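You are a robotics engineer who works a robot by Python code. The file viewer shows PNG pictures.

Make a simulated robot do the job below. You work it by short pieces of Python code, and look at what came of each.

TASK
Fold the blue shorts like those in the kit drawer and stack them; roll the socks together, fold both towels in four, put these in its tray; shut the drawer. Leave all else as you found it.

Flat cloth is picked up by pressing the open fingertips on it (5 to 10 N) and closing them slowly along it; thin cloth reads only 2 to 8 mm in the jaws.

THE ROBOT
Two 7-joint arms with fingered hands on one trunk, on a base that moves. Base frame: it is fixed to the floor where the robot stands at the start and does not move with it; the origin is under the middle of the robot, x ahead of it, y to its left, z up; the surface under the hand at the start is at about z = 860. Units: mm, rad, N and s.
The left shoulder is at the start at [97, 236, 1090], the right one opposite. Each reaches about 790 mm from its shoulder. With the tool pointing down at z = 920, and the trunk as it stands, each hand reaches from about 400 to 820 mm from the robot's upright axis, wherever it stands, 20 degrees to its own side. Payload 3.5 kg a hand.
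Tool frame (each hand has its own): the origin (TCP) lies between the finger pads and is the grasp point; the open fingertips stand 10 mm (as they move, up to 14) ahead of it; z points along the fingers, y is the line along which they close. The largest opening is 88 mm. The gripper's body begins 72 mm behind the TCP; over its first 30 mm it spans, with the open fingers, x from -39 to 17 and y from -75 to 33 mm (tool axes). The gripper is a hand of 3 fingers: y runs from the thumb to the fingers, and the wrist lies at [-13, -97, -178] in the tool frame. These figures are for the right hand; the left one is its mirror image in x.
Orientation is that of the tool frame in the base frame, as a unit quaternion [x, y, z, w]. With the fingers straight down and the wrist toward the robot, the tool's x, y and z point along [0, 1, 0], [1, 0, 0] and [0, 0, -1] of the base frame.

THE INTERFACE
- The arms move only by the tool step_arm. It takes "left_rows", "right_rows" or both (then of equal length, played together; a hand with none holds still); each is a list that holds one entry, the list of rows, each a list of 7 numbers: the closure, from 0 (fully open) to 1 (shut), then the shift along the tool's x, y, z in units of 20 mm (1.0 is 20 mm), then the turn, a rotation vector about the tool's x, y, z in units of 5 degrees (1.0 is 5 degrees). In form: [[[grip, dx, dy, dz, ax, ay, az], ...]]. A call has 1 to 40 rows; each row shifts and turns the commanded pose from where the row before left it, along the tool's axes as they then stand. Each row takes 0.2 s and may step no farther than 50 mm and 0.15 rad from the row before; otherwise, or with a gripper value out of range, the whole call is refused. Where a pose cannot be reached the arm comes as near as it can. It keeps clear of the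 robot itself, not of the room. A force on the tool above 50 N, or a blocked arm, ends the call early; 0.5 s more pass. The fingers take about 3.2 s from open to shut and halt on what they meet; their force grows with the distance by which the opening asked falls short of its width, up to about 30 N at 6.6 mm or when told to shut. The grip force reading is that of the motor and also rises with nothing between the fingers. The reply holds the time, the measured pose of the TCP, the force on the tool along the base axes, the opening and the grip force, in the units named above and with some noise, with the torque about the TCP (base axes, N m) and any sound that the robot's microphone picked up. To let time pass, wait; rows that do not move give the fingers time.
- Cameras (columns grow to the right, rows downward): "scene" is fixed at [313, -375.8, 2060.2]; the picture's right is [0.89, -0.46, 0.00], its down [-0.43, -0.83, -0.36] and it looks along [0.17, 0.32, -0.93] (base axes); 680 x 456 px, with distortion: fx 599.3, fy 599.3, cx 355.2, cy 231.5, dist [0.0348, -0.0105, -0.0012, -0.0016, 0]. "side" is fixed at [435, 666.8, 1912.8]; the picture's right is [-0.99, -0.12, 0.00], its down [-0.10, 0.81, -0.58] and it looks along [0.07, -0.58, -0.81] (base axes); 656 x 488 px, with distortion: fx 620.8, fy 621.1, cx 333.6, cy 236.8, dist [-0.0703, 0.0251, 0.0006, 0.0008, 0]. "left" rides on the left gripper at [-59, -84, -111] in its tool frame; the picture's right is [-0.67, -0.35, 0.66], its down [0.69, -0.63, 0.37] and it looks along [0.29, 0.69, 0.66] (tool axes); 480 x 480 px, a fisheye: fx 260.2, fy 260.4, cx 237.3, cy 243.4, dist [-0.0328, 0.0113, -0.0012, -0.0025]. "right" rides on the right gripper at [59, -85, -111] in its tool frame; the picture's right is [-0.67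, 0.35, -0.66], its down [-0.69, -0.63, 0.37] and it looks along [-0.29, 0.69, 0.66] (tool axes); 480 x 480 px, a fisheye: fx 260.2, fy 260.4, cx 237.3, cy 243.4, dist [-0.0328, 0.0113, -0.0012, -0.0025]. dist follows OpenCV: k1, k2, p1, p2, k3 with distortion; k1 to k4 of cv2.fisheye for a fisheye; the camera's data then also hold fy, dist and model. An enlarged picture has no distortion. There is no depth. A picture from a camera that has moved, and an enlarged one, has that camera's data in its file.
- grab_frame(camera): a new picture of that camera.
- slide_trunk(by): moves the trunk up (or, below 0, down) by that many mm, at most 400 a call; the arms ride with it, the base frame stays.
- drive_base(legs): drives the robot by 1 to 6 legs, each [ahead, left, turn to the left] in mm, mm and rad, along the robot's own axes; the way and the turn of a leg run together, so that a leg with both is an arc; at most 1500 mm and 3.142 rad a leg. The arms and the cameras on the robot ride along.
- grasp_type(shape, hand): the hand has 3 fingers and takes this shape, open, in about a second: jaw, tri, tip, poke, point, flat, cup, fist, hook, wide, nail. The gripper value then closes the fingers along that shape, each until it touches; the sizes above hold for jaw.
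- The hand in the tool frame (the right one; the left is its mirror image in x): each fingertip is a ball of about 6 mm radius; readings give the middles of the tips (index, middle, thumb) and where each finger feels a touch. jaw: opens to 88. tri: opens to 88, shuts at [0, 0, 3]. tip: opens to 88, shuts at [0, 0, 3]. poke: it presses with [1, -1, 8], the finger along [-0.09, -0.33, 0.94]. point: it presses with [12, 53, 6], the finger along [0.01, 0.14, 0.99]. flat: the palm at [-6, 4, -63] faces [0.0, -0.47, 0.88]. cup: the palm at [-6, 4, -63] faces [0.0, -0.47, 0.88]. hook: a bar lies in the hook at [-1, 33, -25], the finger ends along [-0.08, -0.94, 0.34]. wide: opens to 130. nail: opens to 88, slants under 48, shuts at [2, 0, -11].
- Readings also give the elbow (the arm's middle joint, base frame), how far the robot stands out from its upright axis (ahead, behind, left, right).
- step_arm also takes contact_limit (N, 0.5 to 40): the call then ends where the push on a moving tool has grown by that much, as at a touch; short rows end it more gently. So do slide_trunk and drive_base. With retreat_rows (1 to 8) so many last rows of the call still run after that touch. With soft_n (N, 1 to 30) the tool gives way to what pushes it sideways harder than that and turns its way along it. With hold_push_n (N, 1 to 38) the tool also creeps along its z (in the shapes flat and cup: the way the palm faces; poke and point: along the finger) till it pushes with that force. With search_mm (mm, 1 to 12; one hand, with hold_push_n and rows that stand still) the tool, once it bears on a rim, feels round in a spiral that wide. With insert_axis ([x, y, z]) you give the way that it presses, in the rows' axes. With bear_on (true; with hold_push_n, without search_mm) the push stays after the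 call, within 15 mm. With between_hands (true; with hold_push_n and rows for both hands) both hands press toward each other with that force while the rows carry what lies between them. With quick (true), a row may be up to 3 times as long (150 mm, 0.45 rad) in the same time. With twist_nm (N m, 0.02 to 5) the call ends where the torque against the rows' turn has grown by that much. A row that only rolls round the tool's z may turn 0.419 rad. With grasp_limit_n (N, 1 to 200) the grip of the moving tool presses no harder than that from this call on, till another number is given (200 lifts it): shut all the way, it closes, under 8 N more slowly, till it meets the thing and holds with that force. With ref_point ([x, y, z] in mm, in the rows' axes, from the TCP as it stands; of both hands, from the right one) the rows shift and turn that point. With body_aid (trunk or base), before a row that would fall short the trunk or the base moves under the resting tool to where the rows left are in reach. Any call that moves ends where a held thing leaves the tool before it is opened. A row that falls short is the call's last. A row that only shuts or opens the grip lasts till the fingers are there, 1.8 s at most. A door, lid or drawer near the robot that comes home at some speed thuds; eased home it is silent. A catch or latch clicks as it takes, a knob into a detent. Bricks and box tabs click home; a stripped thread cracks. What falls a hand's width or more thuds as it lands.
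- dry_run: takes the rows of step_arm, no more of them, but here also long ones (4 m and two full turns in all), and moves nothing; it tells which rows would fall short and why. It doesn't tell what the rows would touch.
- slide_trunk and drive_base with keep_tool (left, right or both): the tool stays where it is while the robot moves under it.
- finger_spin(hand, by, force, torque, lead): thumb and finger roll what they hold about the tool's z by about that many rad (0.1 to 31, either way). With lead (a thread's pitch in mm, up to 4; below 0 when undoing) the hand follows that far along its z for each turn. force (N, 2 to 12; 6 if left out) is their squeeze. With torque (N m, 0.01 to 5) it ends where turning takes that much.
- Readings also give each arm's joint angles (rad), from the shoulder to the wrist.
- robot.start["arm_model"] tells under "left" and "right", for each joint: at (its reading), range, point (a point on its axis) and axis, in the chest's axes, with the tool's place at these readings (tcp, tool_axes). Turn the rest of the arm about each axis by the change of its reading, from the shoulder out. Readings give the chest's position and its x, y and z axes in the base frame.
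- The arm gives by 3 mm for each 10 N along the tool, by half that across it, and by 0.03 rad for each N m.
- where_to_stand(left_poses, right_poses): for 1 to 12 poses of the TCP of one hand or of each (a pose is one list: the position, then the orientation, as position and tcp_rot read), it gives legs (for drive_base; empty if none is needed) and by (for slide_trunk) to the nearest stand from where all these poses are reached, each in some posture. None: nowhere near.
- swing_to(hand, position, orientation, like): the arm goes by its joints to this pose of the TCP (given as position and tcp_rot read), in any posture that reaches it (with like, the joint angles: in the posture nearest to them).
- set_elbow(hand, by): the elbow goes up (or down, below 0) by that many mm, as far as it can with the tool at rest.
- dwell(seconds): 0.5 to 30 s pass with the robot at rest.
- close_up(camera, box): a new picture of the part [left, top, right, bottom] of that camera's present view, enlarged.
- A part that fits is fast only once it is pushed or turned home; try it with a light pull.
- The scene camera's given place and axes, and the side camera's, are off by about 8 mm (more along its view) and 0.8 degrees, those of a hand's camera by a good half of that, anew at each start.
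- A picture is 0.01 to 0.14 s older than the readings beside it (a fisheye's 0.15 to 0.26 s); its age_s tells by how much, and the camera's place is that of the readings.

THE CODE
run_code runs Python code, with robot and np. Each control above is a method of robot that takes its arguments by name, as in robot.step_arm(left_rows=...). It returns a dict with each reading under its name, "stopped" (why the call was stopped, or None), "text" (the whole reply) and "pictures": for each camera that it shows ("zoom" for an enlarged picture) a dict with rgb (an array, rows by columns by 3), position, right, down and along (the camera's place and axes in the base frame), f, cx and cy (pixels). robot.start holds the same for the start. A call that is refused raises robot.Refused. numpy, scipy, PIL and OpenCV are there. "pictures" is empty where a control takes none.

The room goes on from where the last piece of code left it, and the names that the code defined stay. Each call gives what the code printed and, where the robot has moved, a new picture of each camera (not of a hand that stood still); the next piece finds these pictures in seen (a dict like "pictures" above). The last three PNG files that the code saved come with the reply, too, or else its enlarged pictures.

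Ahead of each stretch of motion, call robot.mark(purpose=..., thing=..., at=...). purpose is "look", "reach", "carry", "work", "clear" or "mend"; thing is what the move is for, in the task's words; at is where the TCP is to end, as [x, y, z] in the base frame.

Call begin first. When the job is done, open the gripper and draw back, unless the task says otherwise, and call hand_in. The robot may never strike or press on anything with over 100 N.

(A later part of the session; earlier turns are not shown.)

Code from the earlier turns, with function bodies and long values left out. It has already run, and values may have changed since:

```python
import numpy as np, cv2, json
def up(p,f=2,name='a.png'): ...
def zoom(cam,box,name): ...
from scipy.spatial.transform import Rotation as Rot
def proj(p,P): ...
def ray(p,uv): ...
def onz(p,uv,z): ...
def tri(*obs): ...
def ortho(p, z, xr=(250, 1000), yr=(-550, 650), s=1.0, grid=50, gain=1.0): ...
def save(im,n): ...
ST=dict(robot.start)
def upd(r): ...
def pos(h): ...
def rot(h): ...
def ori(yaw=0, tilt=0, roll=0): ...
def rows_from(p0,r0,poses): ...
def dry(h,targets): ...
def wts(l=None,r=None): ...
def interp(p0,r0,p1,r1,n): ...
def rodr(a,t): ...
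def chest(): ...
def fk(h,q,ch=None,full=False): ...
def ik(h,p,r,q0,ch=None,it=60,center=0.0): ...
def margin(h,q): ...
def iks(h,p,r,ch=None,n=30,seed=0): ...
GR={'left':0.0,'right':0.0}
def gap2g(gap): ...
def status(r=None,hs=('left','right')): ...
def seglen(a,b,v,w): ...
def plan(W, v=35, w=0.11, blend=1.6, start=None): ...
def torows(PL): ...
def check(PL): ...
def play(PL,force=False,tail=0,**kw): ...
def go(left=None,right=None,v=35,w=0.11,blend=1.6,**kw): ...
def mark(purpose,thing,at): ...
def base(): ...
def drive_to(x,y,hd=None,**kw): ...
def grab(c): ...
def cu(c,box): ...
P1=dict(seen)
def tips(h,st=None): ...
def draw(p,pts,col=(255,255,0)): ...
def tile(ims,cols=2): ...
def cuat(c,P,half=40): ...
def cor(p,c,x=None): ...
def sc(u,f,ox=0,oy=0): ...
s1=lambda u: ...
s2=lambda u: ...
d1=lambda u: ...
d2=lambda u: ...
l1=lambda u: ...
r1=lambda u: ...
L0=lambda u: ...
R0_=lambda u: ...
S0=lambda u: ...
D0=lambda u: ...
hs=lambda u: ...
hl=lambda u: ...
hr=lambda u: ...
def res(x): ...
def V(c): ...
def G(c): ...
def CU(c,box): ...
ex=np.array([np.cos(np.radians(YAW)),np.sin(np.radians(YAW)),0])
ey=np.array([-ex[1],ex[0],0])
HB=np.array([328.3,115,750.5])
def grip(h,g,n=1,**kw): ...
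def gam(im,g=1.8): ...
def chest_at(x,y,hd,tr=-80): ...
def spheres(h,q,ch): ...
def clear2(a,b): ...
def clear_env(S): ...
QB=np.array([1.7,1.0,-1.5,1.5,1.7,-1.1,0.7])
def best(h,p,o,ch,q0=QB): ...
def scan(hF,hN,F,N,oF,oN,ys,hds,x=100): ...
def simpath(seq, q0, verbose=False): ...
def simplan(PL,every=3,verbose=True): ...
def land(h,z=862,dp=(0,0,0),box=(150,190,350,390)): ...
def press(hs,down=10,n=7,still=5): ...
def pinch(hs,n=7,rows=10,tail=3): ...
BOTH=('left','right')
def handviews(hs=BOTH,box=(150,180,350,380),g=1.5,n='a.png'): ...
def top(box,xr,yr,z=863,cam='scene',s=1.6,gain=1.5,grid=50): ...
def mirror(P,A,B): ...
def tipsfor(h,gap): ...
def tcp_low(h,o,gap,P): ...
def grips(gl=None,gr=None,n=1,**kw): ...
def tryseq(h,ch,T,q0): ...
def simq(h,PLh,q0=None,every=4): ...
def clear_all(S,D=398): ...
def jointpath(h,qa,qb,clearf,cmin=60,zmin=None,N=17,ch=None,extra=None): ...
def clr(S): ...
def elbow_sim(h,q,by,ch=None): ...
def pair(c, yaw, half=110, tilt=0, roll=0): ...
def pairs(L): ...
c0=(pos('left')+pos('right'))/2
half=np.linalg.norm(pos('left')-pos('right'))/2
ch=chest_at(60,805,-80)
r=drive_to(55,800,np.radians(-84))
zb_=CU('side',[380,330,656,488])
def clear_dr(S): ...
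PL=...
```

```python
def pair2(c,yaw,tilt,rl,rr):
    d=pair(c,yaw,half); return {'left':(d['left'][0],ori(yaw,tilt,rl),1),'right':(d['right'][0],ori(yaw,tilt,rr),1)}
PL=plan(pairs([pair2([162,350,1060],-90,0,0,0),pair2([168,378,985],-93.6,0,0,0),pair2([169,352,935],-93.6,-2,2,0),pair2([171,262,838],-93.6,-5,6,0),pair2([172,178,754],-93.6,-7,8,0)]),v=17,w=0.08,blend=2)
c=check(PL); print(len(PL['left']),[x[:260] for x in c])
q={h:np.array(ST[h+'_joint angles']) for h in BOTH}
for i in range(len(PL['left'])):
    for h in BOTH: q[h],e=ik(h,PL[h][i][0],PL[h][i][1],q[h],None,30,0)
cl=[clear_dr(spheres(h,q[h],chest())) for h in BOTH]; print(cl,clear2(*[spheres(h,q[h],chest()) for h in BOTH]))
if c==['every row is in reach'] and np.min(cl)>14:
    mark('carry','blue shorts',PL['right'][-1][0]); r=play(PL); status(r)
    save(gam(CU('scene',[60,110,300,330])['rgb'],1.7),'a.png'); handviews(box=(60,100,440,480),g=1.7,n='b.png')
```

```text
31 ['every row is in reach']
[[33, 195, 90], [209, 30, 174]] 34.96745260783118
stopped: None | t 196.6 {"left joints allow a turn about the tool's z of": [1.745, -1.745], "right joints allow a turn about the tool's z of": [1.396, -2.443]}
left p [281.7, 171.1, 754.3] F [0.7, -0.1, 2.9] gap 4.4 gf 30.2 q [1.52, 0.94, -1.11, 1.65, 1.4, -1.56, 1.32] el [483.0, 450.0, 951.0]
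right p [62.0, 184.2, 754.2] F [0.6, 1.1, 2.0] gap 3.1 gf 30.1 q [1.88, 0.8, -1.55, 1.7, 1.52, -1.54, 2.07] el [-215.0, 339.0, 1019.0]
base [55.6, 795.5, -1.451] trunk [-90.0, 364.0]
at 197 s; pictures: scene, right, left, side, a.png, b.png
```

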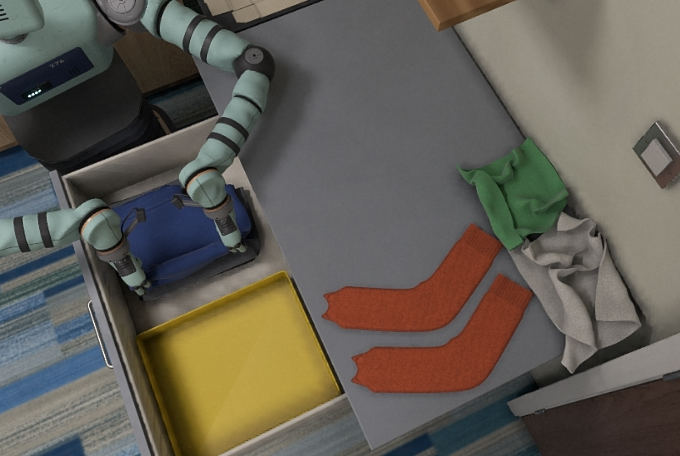

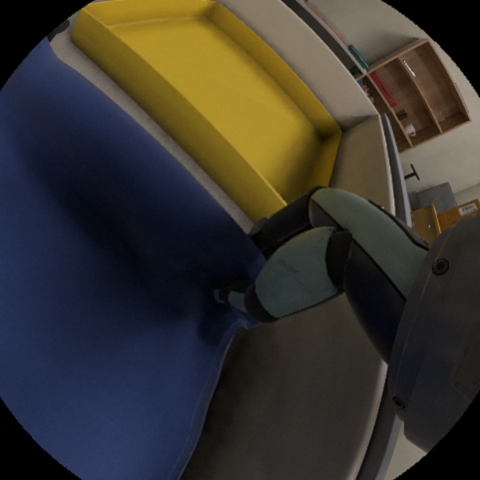

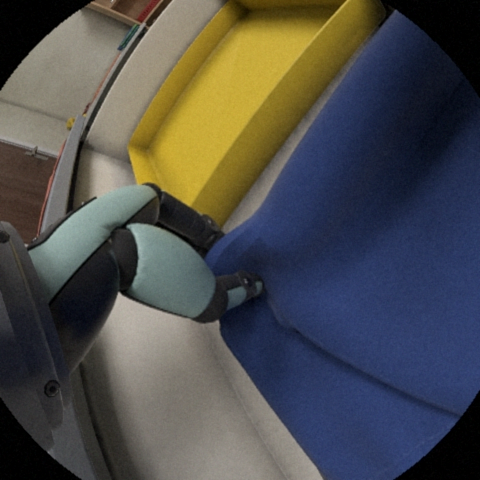

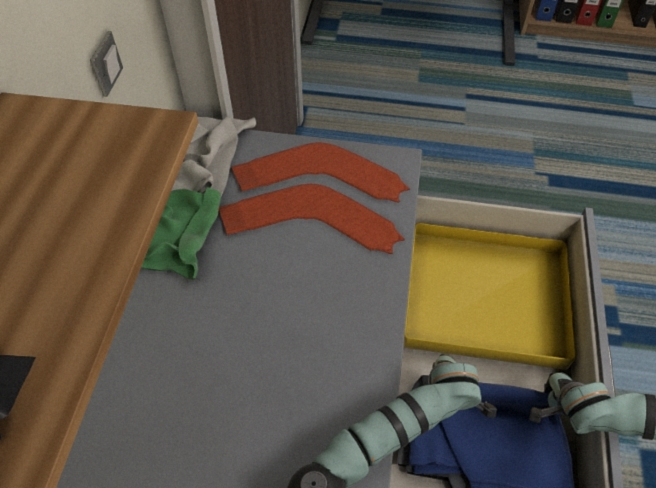

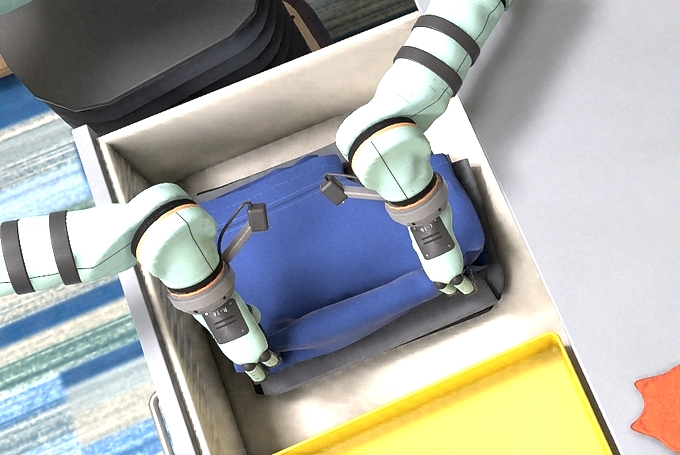

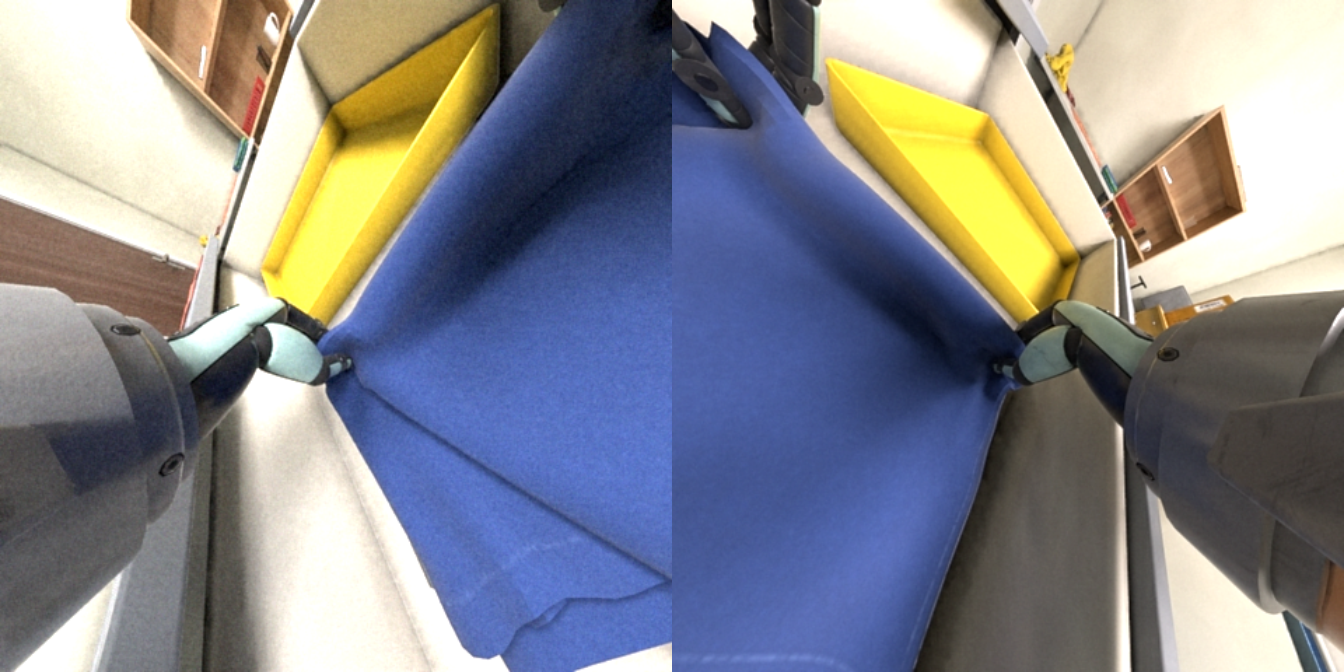

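```python
mark('clear','blue shorts',pos('right')+[0,-30,130])
g=gap2g(48); r=grips(g,g)
W={h:[(pos(h)+[0,-14,10],rot(h),g),(pos(h)+[0,-32,45],rot(h),g),(pos(h)+[0,-30,150],ori(-90,0),g)] for h in BOTH}
r=go(**W,v=20); status(r)
save(gam(CU('scene',[60,110,300,330])['rgb'],1.7),'a.png'); save(gam(CU('side',[380,330,620,488])['rgb'],1.9),'b.png')
```

```text
stopped: None | t 201.1 {"left joints allow a turn about the tool's z of": [1.745, -1.745], "right joints allow a turn about the tool's z of": [1.396, -2.269]}
left p [281.2, 140.5, 904.3] F [0.0, -0.7, 0.5] gap 47.9 gf 0.2 q [1.73, 1.0, -0.97, 1.59, 1.61, -1.66, 1.34] el [484.0, 446.0, 1014.0]
right p [61.9, 154.1, 903.7] F [-0.5, 0.1, -2.2] gap 47.9 gf 0.0 q [2.1, 0.88, -1.44, 1.65, 1.73, -1.67, 1.9] el [-221.0, 352.0, 1090.0]
base [55.6, 795.5, -1.451] trunk [-90.0, 364.0]
at 201 s; pictures: scene, right, left, side, a.png, b.png
```

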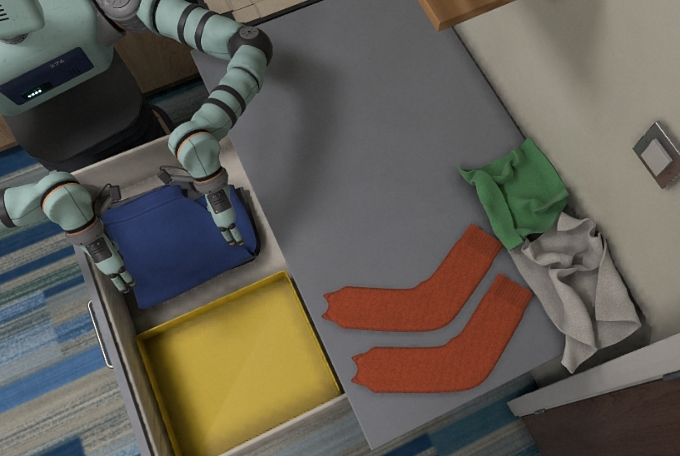

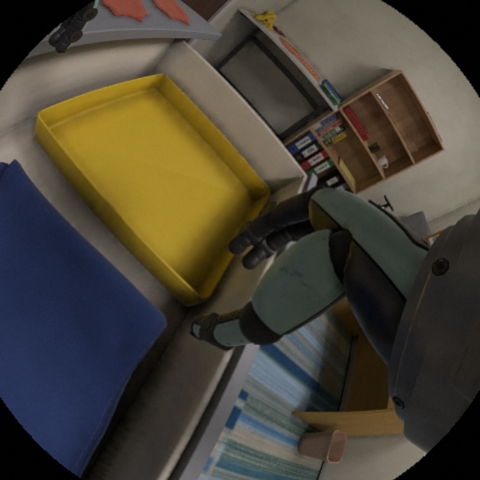

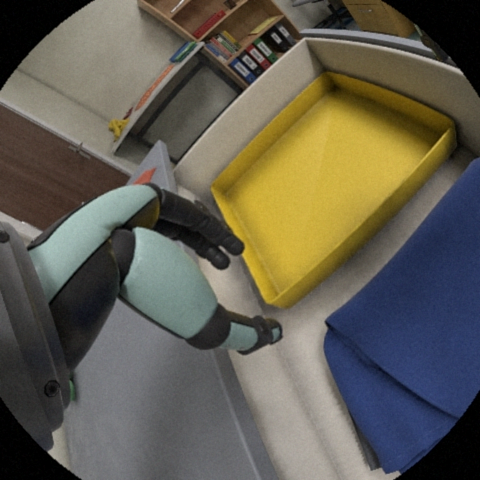

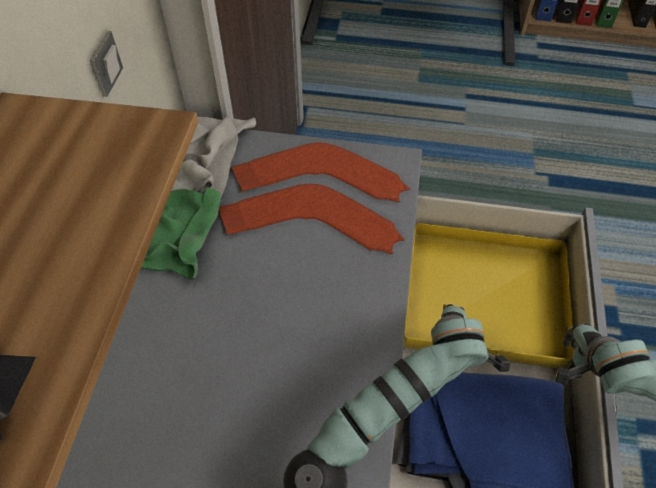

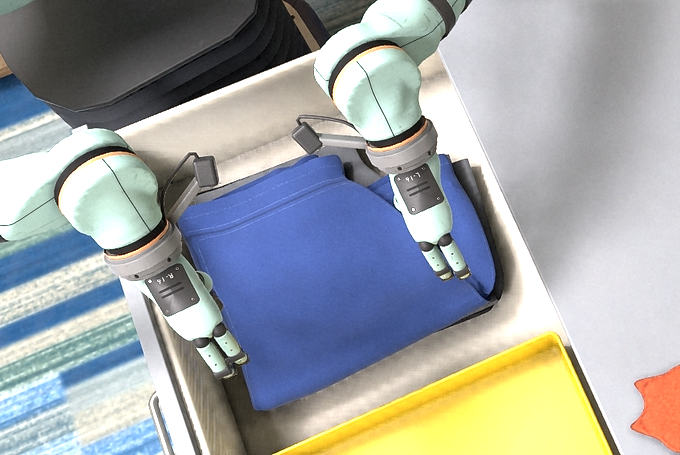

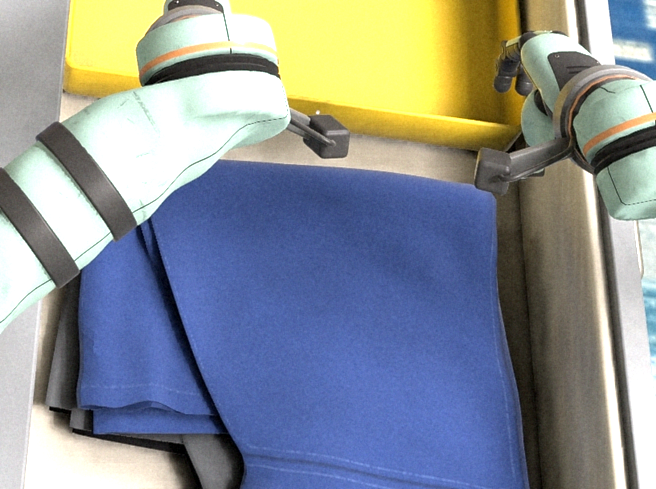

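```python
save(ortho(CU('scene',[90,160,290,320]),738,(0,390),(90,470),1.8,grid=50,gain=1.6),'a.png')
g=gap2g(6); oPu=ori(-85,0,42); off=oPu.apply(tipsfor('right',6)); reachx=off[:,0].max()+6; print(off.round(1),reachx)
Pc=np.array([364.6-reachx,230,795]); Po=Pc-ex*398
W={'right':[((-60,200,905),ori(-88,0,20),g),(Po-ex*45+[0,0,50],oPu,g),(Po-ex*12,oPu,g)],'left':[((330,200,990),ori(-95),GR['left']),((430,300,1020),ori(-100),GR['left']),((500,370,1020),ori(-103),GR['left'])]}
PL=plan(W,v=30,blend=2); print([x[:200] for x in check(PL)],simplan(PL,verbose=False))
PL2=plan({'right':W['right']+[(Pc,oPu,g)],'left':W['left']+[W['left'][-1]]},v=30,blend=0.1); print([x[:200] for x in check(PL2)],simplan(PL2,4))
```

```text
[[ 6.5 -8.5  1.1]
 [-3.9 -9.4 -8.3]
 [ 0.8  9.6 -1.9]] 12.48573944716023
['every row is in reach'] [66.12 94.86  0.28]
0 arms 66 env 95 marg 0.83 {'right': [-234.0, 352.0, 1086.0], 'left': [487.0, 447.0, 1015.0]}
4 arms 275 env 104 marg 0.44 {'right': [-379.0, 435.0, 1066.0], 'left': [526.0, 490.0, 1053.0]}
8 arms 369 env 103 marg 0.29 {'right': [-427.0, 501.0, 1054.0], 'left': [580.0, 590.0, 1070.0]}
12 arms 371 env 105 marg 0.3 {'right': [-424.0, 483.0, 1017.0], 'left': [578.0, 724.0, 1117.0]}
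16 arms 371 env 105 marg 0.35 {'right': [-360.0, 408.0, 958.0], 'left': [575.0, 735.0, 1121.0]}
20 arms 336 env 105 marg 0.38 {'right': [-254.0, 355.0, 927.0], 'left': [575.0, 735.0, 1121.0]}
24 arms 240 env 105 marg 0.38 {'right': [-137.0, 343.0, 921.0], 'left': [575.0, 735.0, 1121.0]}
27 arms 184 env 39 marg 0.38 {'right': [-69.0, 355.0, 927.0], 'left': [575.0, 735.0, 1121.0]}
['every row is in reach'] [66.05 38.91  0.28]
at 201 s; pictures: scene, side, a.png
```

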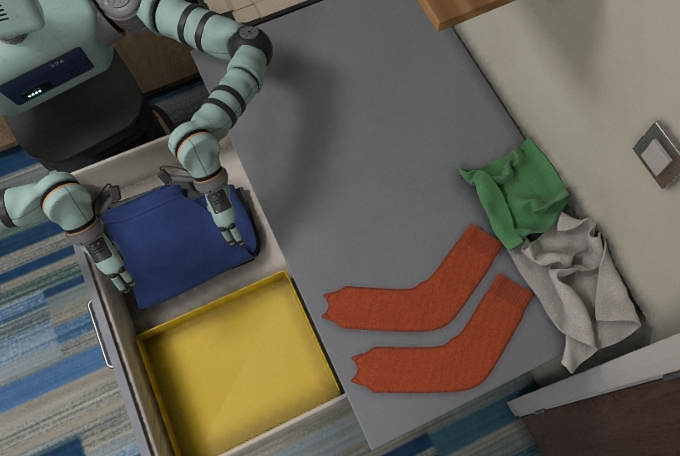

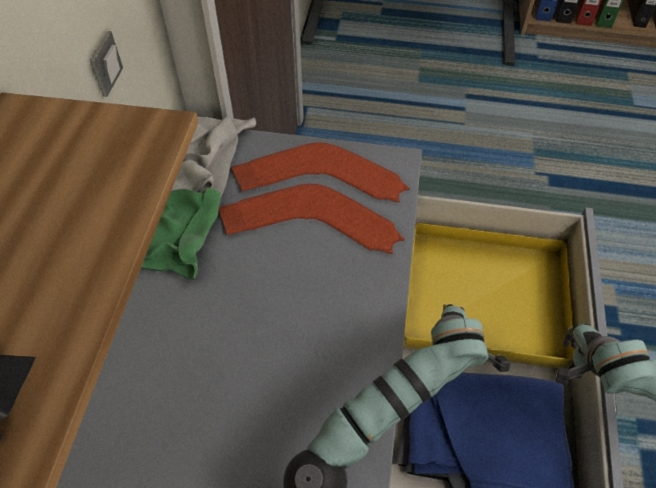

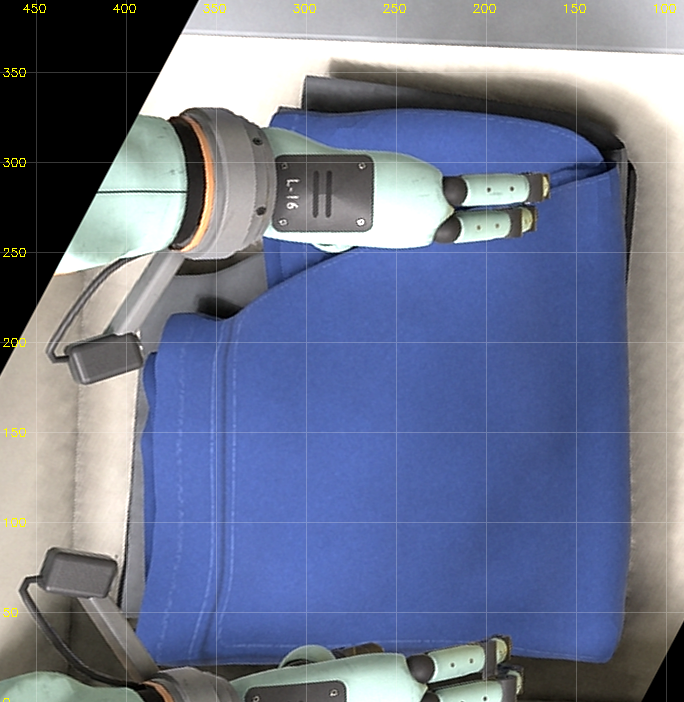

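```python
mark('reach','kit drawer',Po)
r=play(PL); status(r)
mark('work','kit drawer',Pc)
if not r['stopped']:
    r=go(right=[(Pc-ex*9,oPu,g)],v=22); status(r,['right'])
    if not r['stopped']:
        r=go(right=[(pos('right')+ex*16,oPu,g)],v=1.6,contact_limit=8); status(r,['right'])
zd=cor(cuat('side',(340,115,780),50),'side'); save(draw(zd,[HB+ey*t for t in range(-75,61,15)]),'a.png')
```

```text
stopped: None | t 204.3 {"left joints allow a turn about the tool's z of": [0.524, -0.873], "right joints allow a turn about the tool's z of": [2.094, -6.283]}
left p [499.3, 371.0, 1019.4] F [-0.7, -2.1, -0.8] gap 47.9 gf 0.2 q [1.48, 2.15, -0.78, 1.94, 2.48, -1.35, 0.41] el [574.0, 741.0, 1121.0]
right p [-57.1, 245.6, 794.4] F [0.3, 1.2, 0.7] gap 7.1 gf 0.1 q [1.3, 1.58, -1.22, 2.21, 0.96, -0.46, 1.84] el [-422.0, 483.0, 1013.0]
base [55.6, 795.5, -1.451] trunk [-90.0, 364.0]
stopped: None | t 208.7 {'right_touch': [[8.1, 9.9, 9.1], None, None], "right joints allow a turn about the tool's z of": [1.047, -1.92]}
right p [341.6, 229.4, 795.2] F [-8.7, 4.6, -2.3] gap 8.2 gf 0.1 q [1.68, 0.26, -1.22, 1.37, 0.87, -1.11, 2.25] el [-80.0, 355.0, 924.0]
base [55.6, 795.5, -1.451] trunk [-90.0, 364.0]
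STOP stopped in row 12 (right hand): the force on the tool changed by as much as was asked; the commanded pose now lies on the row's line, as far along as the tool got
stopped: stopped in row 12 (right hand): the force on the tool changed by as much as was asked; the commanded pose now lies on the row's line, as far along as the tool got | t 211.7 {'right_touch': [[8.5, 10.7, 9.9], None, None], "right joints allow a turn about the tool's z of": [1.047, -1.92], 'stopped in row 12 (right hand)': "the force on the tool changed by as much as was asked; the commanded pose now lies on the row's line, as far along as the tool got"}
right p [351.0, 227.7, 795.2] F [-7.9, 4.3, -1.7] gap 8.2 gf 0.1 q [1.7, 0.23, -1.23, 1.32, 0.89, -1.09, 2.25] el [-69.0, 356.0, 929.0]
base [55.7, 795.5, -1.451] trunk [-90.0, 365.0]
at 212 s; pictures: scene, right, left, side, a.png
```

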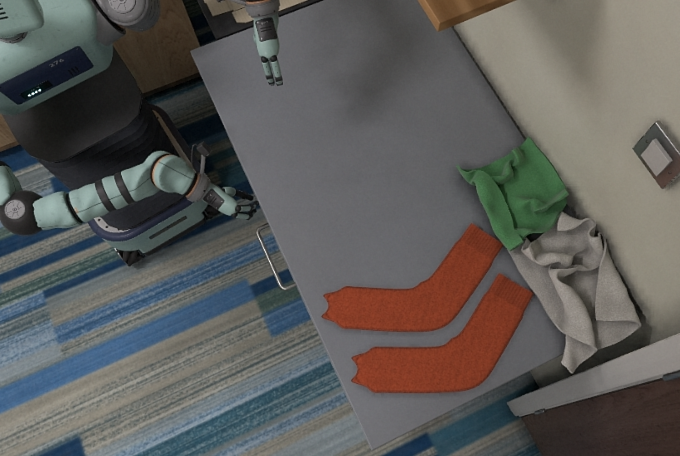

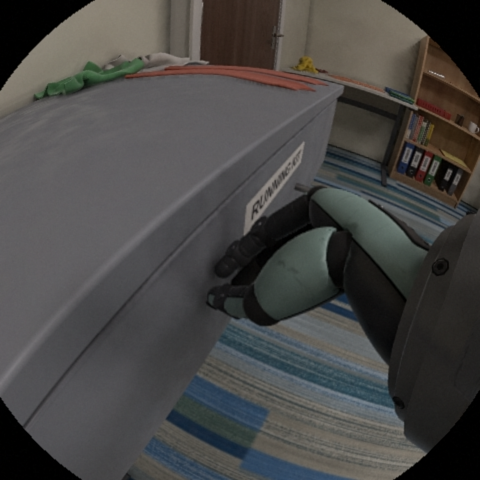

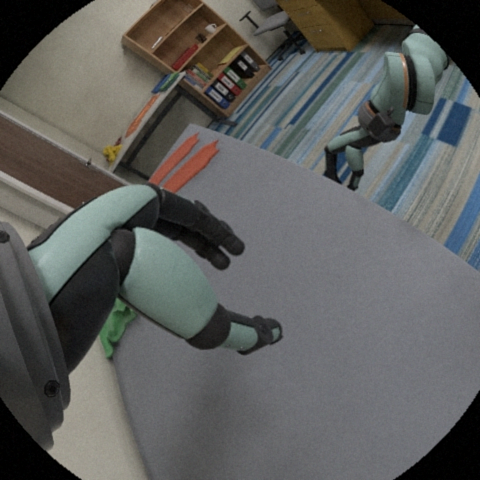

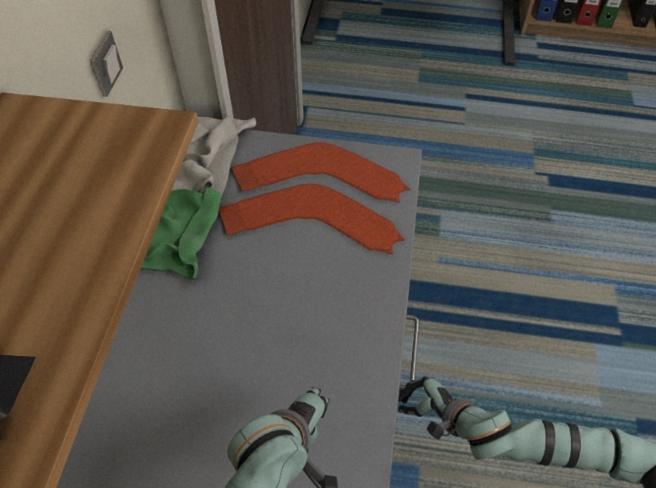

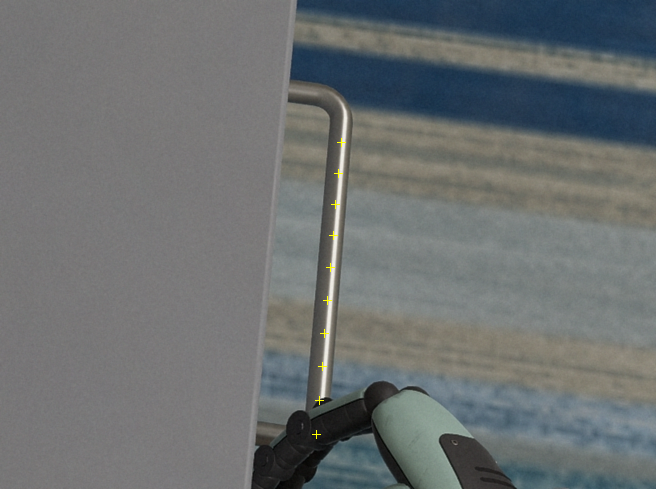

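```python
save(top([280,190,580,440],(330,830),(-400,0),z=863,s=2,gain=1.5),'a.png')
ta=CU('scene',[440,120,660,385]); tb=CU('side',[120,100,280,290])
save(ortho(ta,872,(730,1010),(-460,100),2.4,gain=1.4),'b.png'); save(ortho(tb,872,(730,1010),(-460,100),2.4,gain=1.6),'c.png')
print('door edge',onz(V('scene'),(509,402),860).round())
```

```text
door edge [ 614. -419.  860.]
at 212 s; pictures: a.png, b.png, c.png
```

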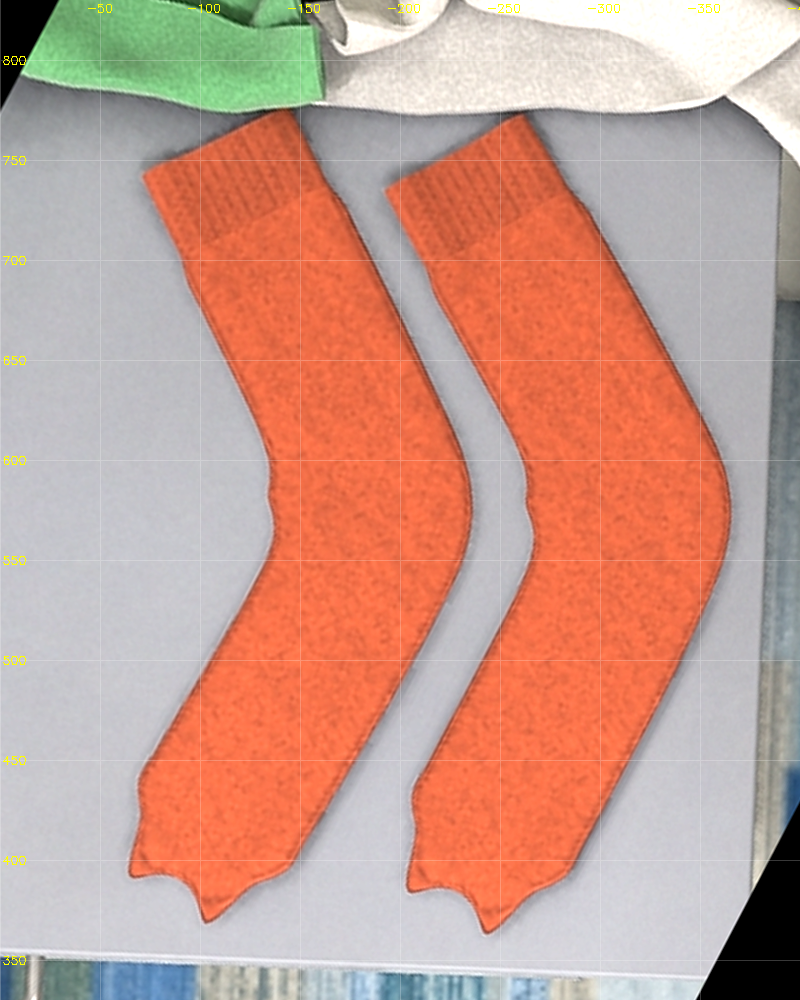

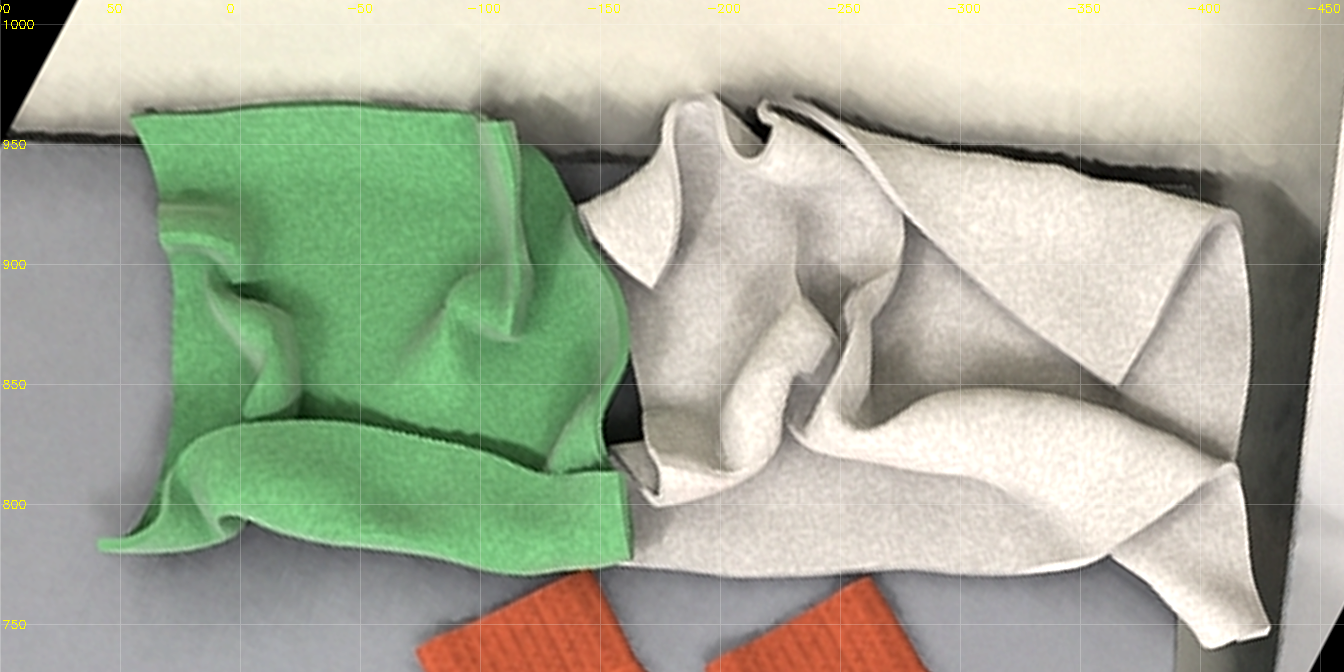

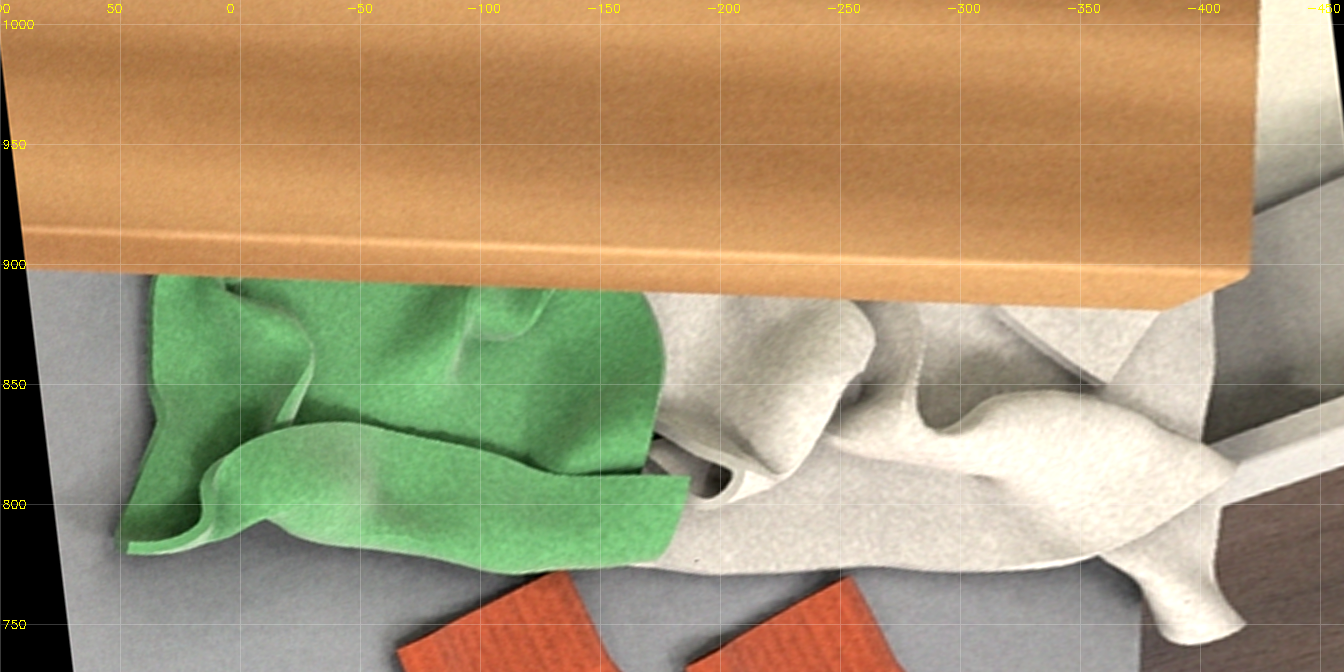

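```python
def to_now(P,yaw,B):
    # world pose wanted once the base stands at B=(x,y,deg) -> world pose for the base as it stands now
    b=base(); dh=np.degrees(b[2])-B[2]
    return Rot.from_euler('z',dh,degrees=True).apply(np.array(P,float)-[B[0],B[1],0])+[b[0],b[1],0], yaw+dh
BS=(50,-230,8); g=gap2g(44)
Tp,Cp=np.array([425,-255,872.]),np.array([715,-249,872.])
pl,yl=to_now(Tp+[15,20,20],-27,BS); pr,yr=to_now(Cp+[-10,0,20],22,BS); print(pl,yl,pr,yr)
PL=plan({'right':[(pos('right')+[-60,0,25],ori(-85,0,35),g),((150,170,880),ori(-72,0,12),g),(pr,ori(yr),g)],'left':[((420,385,1010),ori(-105),g),((250,400,960),ori(-108),g),(pl,ori(yl),g)]},blend=2.5)
c=check(PL); print([x[:200] for x in c],simplan(PL,verbose=False),[simq(h,PL[h])[1].round(2) for h in BOTH])
if c==['every row is in reach']:
    mark('reach','socks',Tp)
    r=play(PL); r=upd(robot.slide_trunk(by=80)); status(r)
    r=drive_to(BS[0],BS[1],np.radians(BS[2])); status(r)
```

```text
[ 42.96778467 405.67582079 892.        ] -118.13617607348246 [ 23.71592804 141.00552398 892.        ] -69.13617607348246
['every row is in reach'] [106.07  46.8    0.02] [array([ 1.87,  0.59, -1.03,  2.29,  1.8 , -2.07,  2.12]), array([ 1.85,  1.01, -1.21,  1.67,  1.63, -1.46,  1.31])]
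stopped: None | t 216.9 {}
left p [42.1, 403.4, 969.7] F [0.8, 1.4, 2.2] gap 42.8 gf 0.1 q [2.05, 0.72, -1.42, 2.22, 1.59, -1.46, 1.91] el [379.0, 455.0, 1206.0]
right p [25.5, 138.1, 965.3] F [0.3, 1.1, 1.8] gap 43.2 gf 0.1 q [1.61, 0.86, -1.07, 1.49, 1.56, -1.46, 1.18] el [-259.0, 387.0, 1102.0]
base [55.6, 795.5, -1.451] trunk [-170.0, 285.0]
stopped: None | t 222.7 {'cut short': 'leg 1'}
left p [442.3, -239.1, 971.1] F [-0.6, 0.3, -1.4] gap 42.8 gf 0.1 q [2.06, 0.72, -1.41, 2.22, 1.6, -1.46, 1.92] el [384.0, 97.0, 1207.0]
right p [708.0, -250.5, 968.0] F [0.1, 0.0, 0.3] gap 43.2 gf 0.1 q [1.62, 0.86, -1.07, 1.5, 1.56, -1.47, 1.19] el [467.0, -541.0, 1104.0]
base [48.9, -233.4, 0.137] trunk [-169.0, 286.0]
at 223 s; pictures: scene, right, left, side
```

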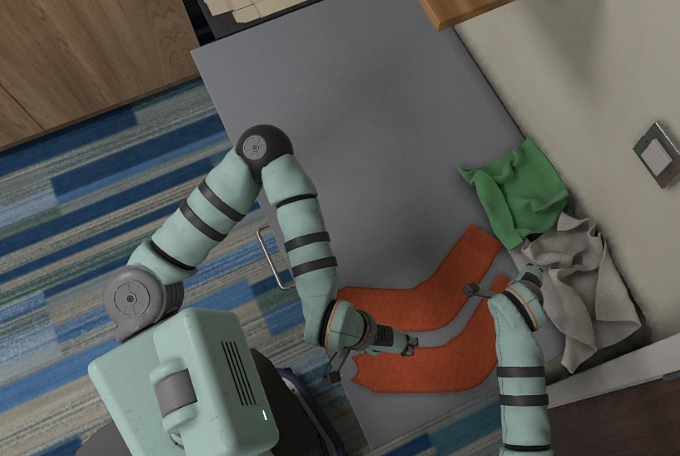

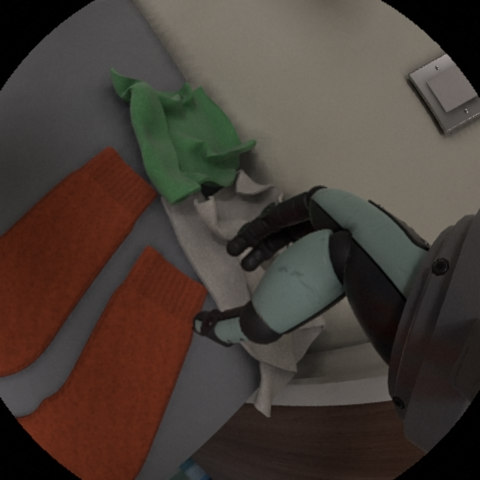

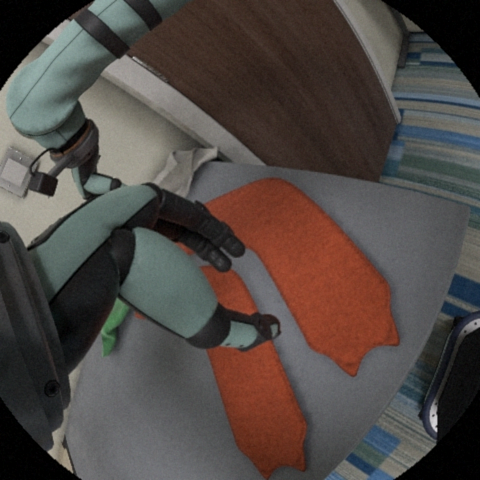

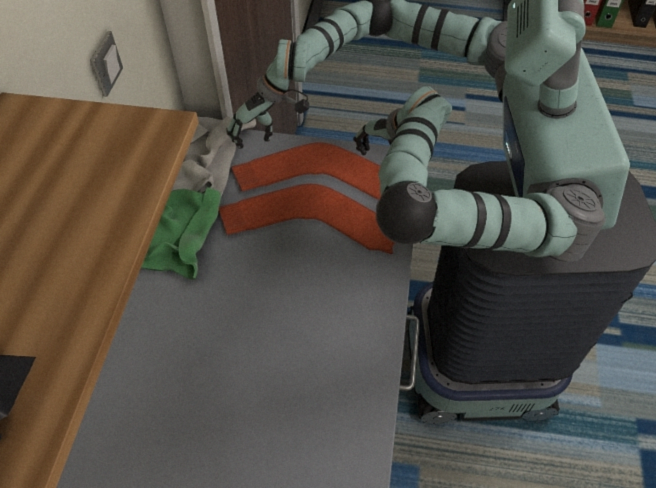

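```python
print([l for l in r['text'].split('\n') if 'cut' in l or 'heard' in l or 'bump' in l or 'leg' in l])
print('door frame foot',tri((V('scene'),(558,383)),(V('side'),(228,110))) if 0 else '', onz(cor(P1['scene'],'scene'),(509,402),0).round(), onz(cor(P1['side'],'side'),(302,126),0).round())
oT_,oC_=ori(-29),ori(25)
mark('reach','socks',Tp)
r=go(left=[(Tp+[2,3,45],oT_,g),(Tp+[0,0,12],oT_,g)],right=[(Cp+[0,0,45],oC_,g),(Cp+[0,0,12],oC_,g)],v=22); status(r)
save(tile([land('left',864,box=(130,170,370,410)),land('right',864,box=(130,170,370,410))]),'a.png')
```

```text
['cut short: leg 1']
door frame foot  [ 830. -450.    0.] [  791. -1290.     0.]
stopped: None | t 224.8 {"left joints allow a turn about the tool's z of": [2.618, -0.873], "right joints allow a turn about the tool's z of": [1.745, -1.396]}
left p [425.0, -253.8, 883.9] F [0.3, 0.7, 3.0] gap 42.8 gf 0.1 q [1.89, 0.57, -1.54, 2.24, 1.31, -1.48, 2.05] el [407.0, 72.0, 1145.0]
right p [715.0, -248.2, 884.2] F [-0.5, 0.1, 2.7] gap 43.2 gf 0.0 q [1.47, 0.8, -1.09, 1.45, 1.38, -1.31, 1.09] el [465.0, -537.0, 1057.0]
base [48.6, -233.2, 0.137] trunk [-169.0, 286.0]
at 225 s; pictures: scene, right, left, side, a.png
```

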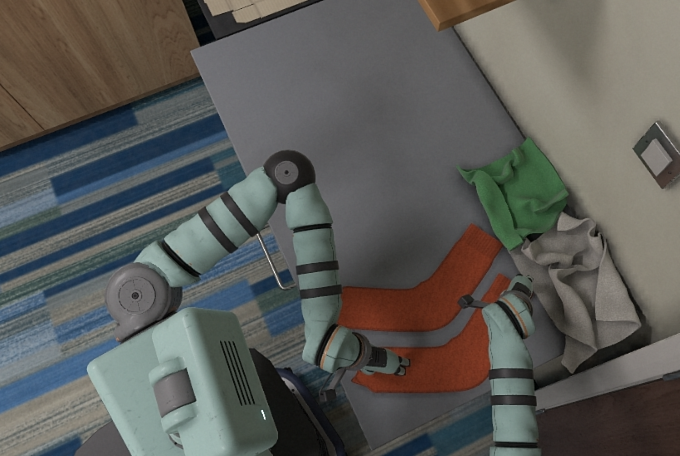

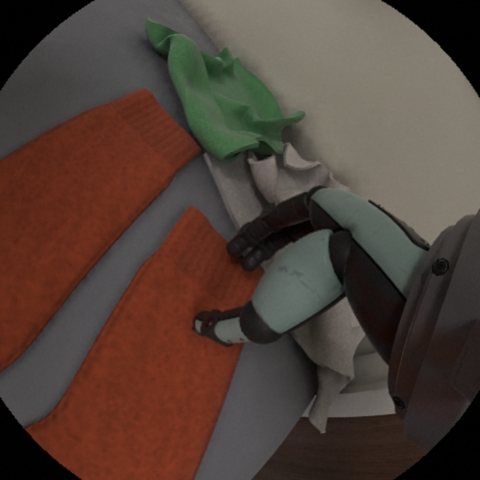

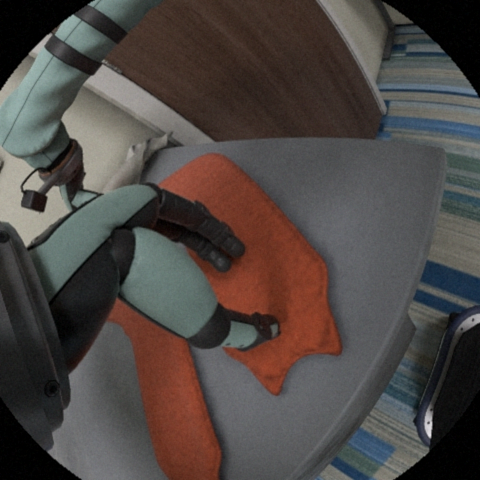

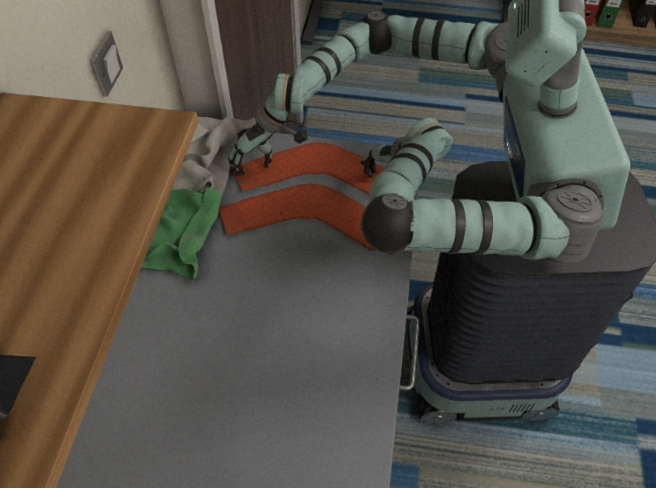

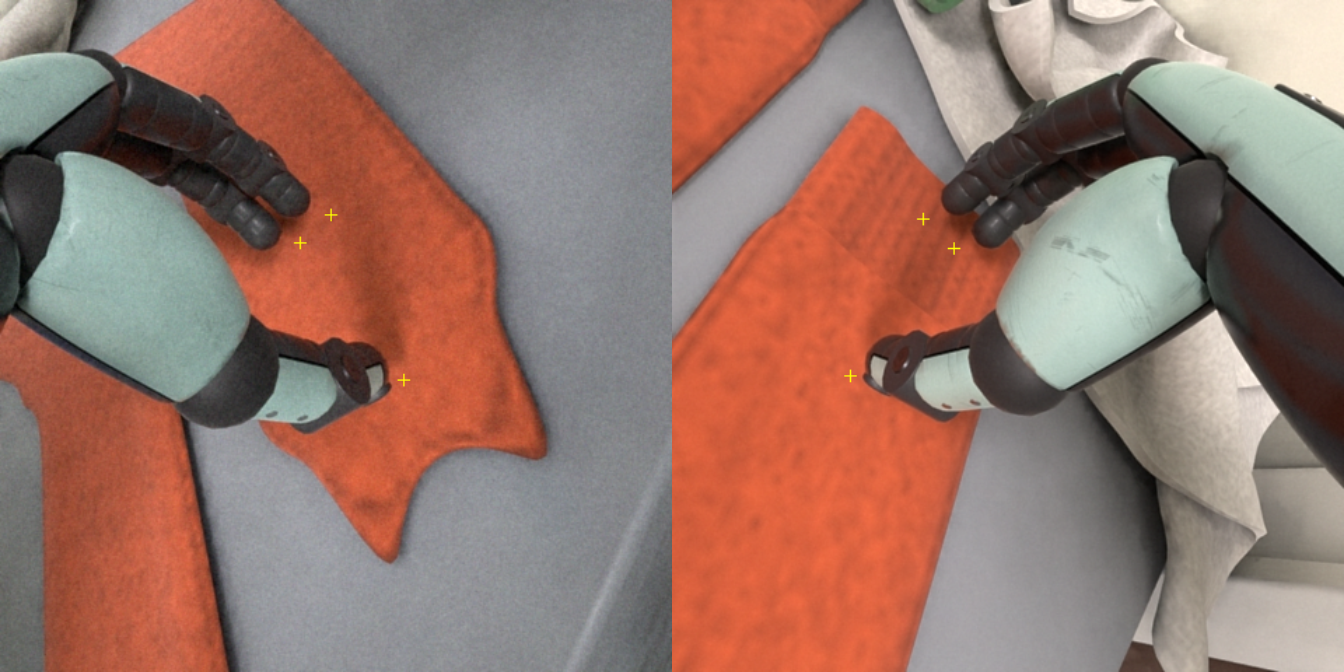

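```python
def pinch2(sh,n=7,rows=8,tail=2,to=1.0):
    # sh: {hand: shift along the tool's y during closing, mm}
    kw={h+'_rows':[[[float(x),0,sh[h]/20./rows,0,0,0,0] for x in np.linspace(GR[h],to,rows+1)[1:]]+[[to,0,0,0,0,0,0]]*tail] for h in sh}
    r=upd(robot.step_arm(**kw,**({'hold_push_n':n} if n else {})))
    for h in sh: GR[h]=to
    return r
mark('reach','socks',Tp)
r=press(BOTH,10,7,4); status(r)
r=pinch2({'left':19,'right':-19},7); status(r); print(ST['left_fingertips'],ST['right_fingertips'])
handviews(box=(130,170,370,410))
```

```text
stopped: None | t 226.4 {'left_mean force': [0.57, 0.23, 1.77], 'right_mean force': [-0.69, -0.75, 2.47], "left joints allow a turn about the tool's z of": [2.793, -0.873], "right joints allow a turn about the tool's z of": [1.745, -1.396]}
left p [425.2, -253.6, 873.1] F [1.2, 0.2, 3.0] gap 42.8 gf 0.1 q [1.87, 0.56, -1.56, 2.23, 1.28, -1.48, 2.05] el [408.0, 71.0, 1136.0]
right p [715.3, -247.5, 873.0] F [-1.0, -0.8, 2.4] gap 43.2 gf 0.0 q [1.46, 0.79, -1.1, 1.44, 1.36, -1.28, 1.09] el [464.0, -535.0, 1050.0]
base [48.6, -233.2, 0.137] trunk [-169.0, 286.0]
stopped: stopped in row 9 (left hand): the held thing left the tool; the commanded pose is now the measured one | t 228.7 {"left joints allow a turn about the tool's z of": [2.269, -0.873], "right joints allow a turn about the tool's z of": [1.571, -1.571], 'stopped in row 9 (left hand)': 'the held thing left the tool; the commanded pose is now the measured one'}
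left p [441.8, -261.8, 871.1] F [0.6, 0.9, 7.9] gap 0.0 gf 0.1 q [1.86, 0.54, -1.55, 2.15, 1.27, -1.44, 1.98] el [410.0, 68.0, 1131.0]
right p [698.9, -255.5, 871.1] F [0.0, 0.0, 4.1] gap 6.1 gf 30.5 q [1.43, 0.84, -1.1, 1.54, 1.34, -1.3, 1.14] el [459.0, -551.0, 1049.0]
base [48.6, -233.2, 0.137] trunk [-169.0, 286.0]
[[-4.2, 4.7, 3.2], [8.9, 4.7, 3.2], [1.6, -1.2, 2.3]] [[5.3, 10.8, 2.8], [-9.6, 5.4, 1.8], [1.8, 0.1, -0.5]]
at 229 s; pictures: scene, right, left, side, a.png
```

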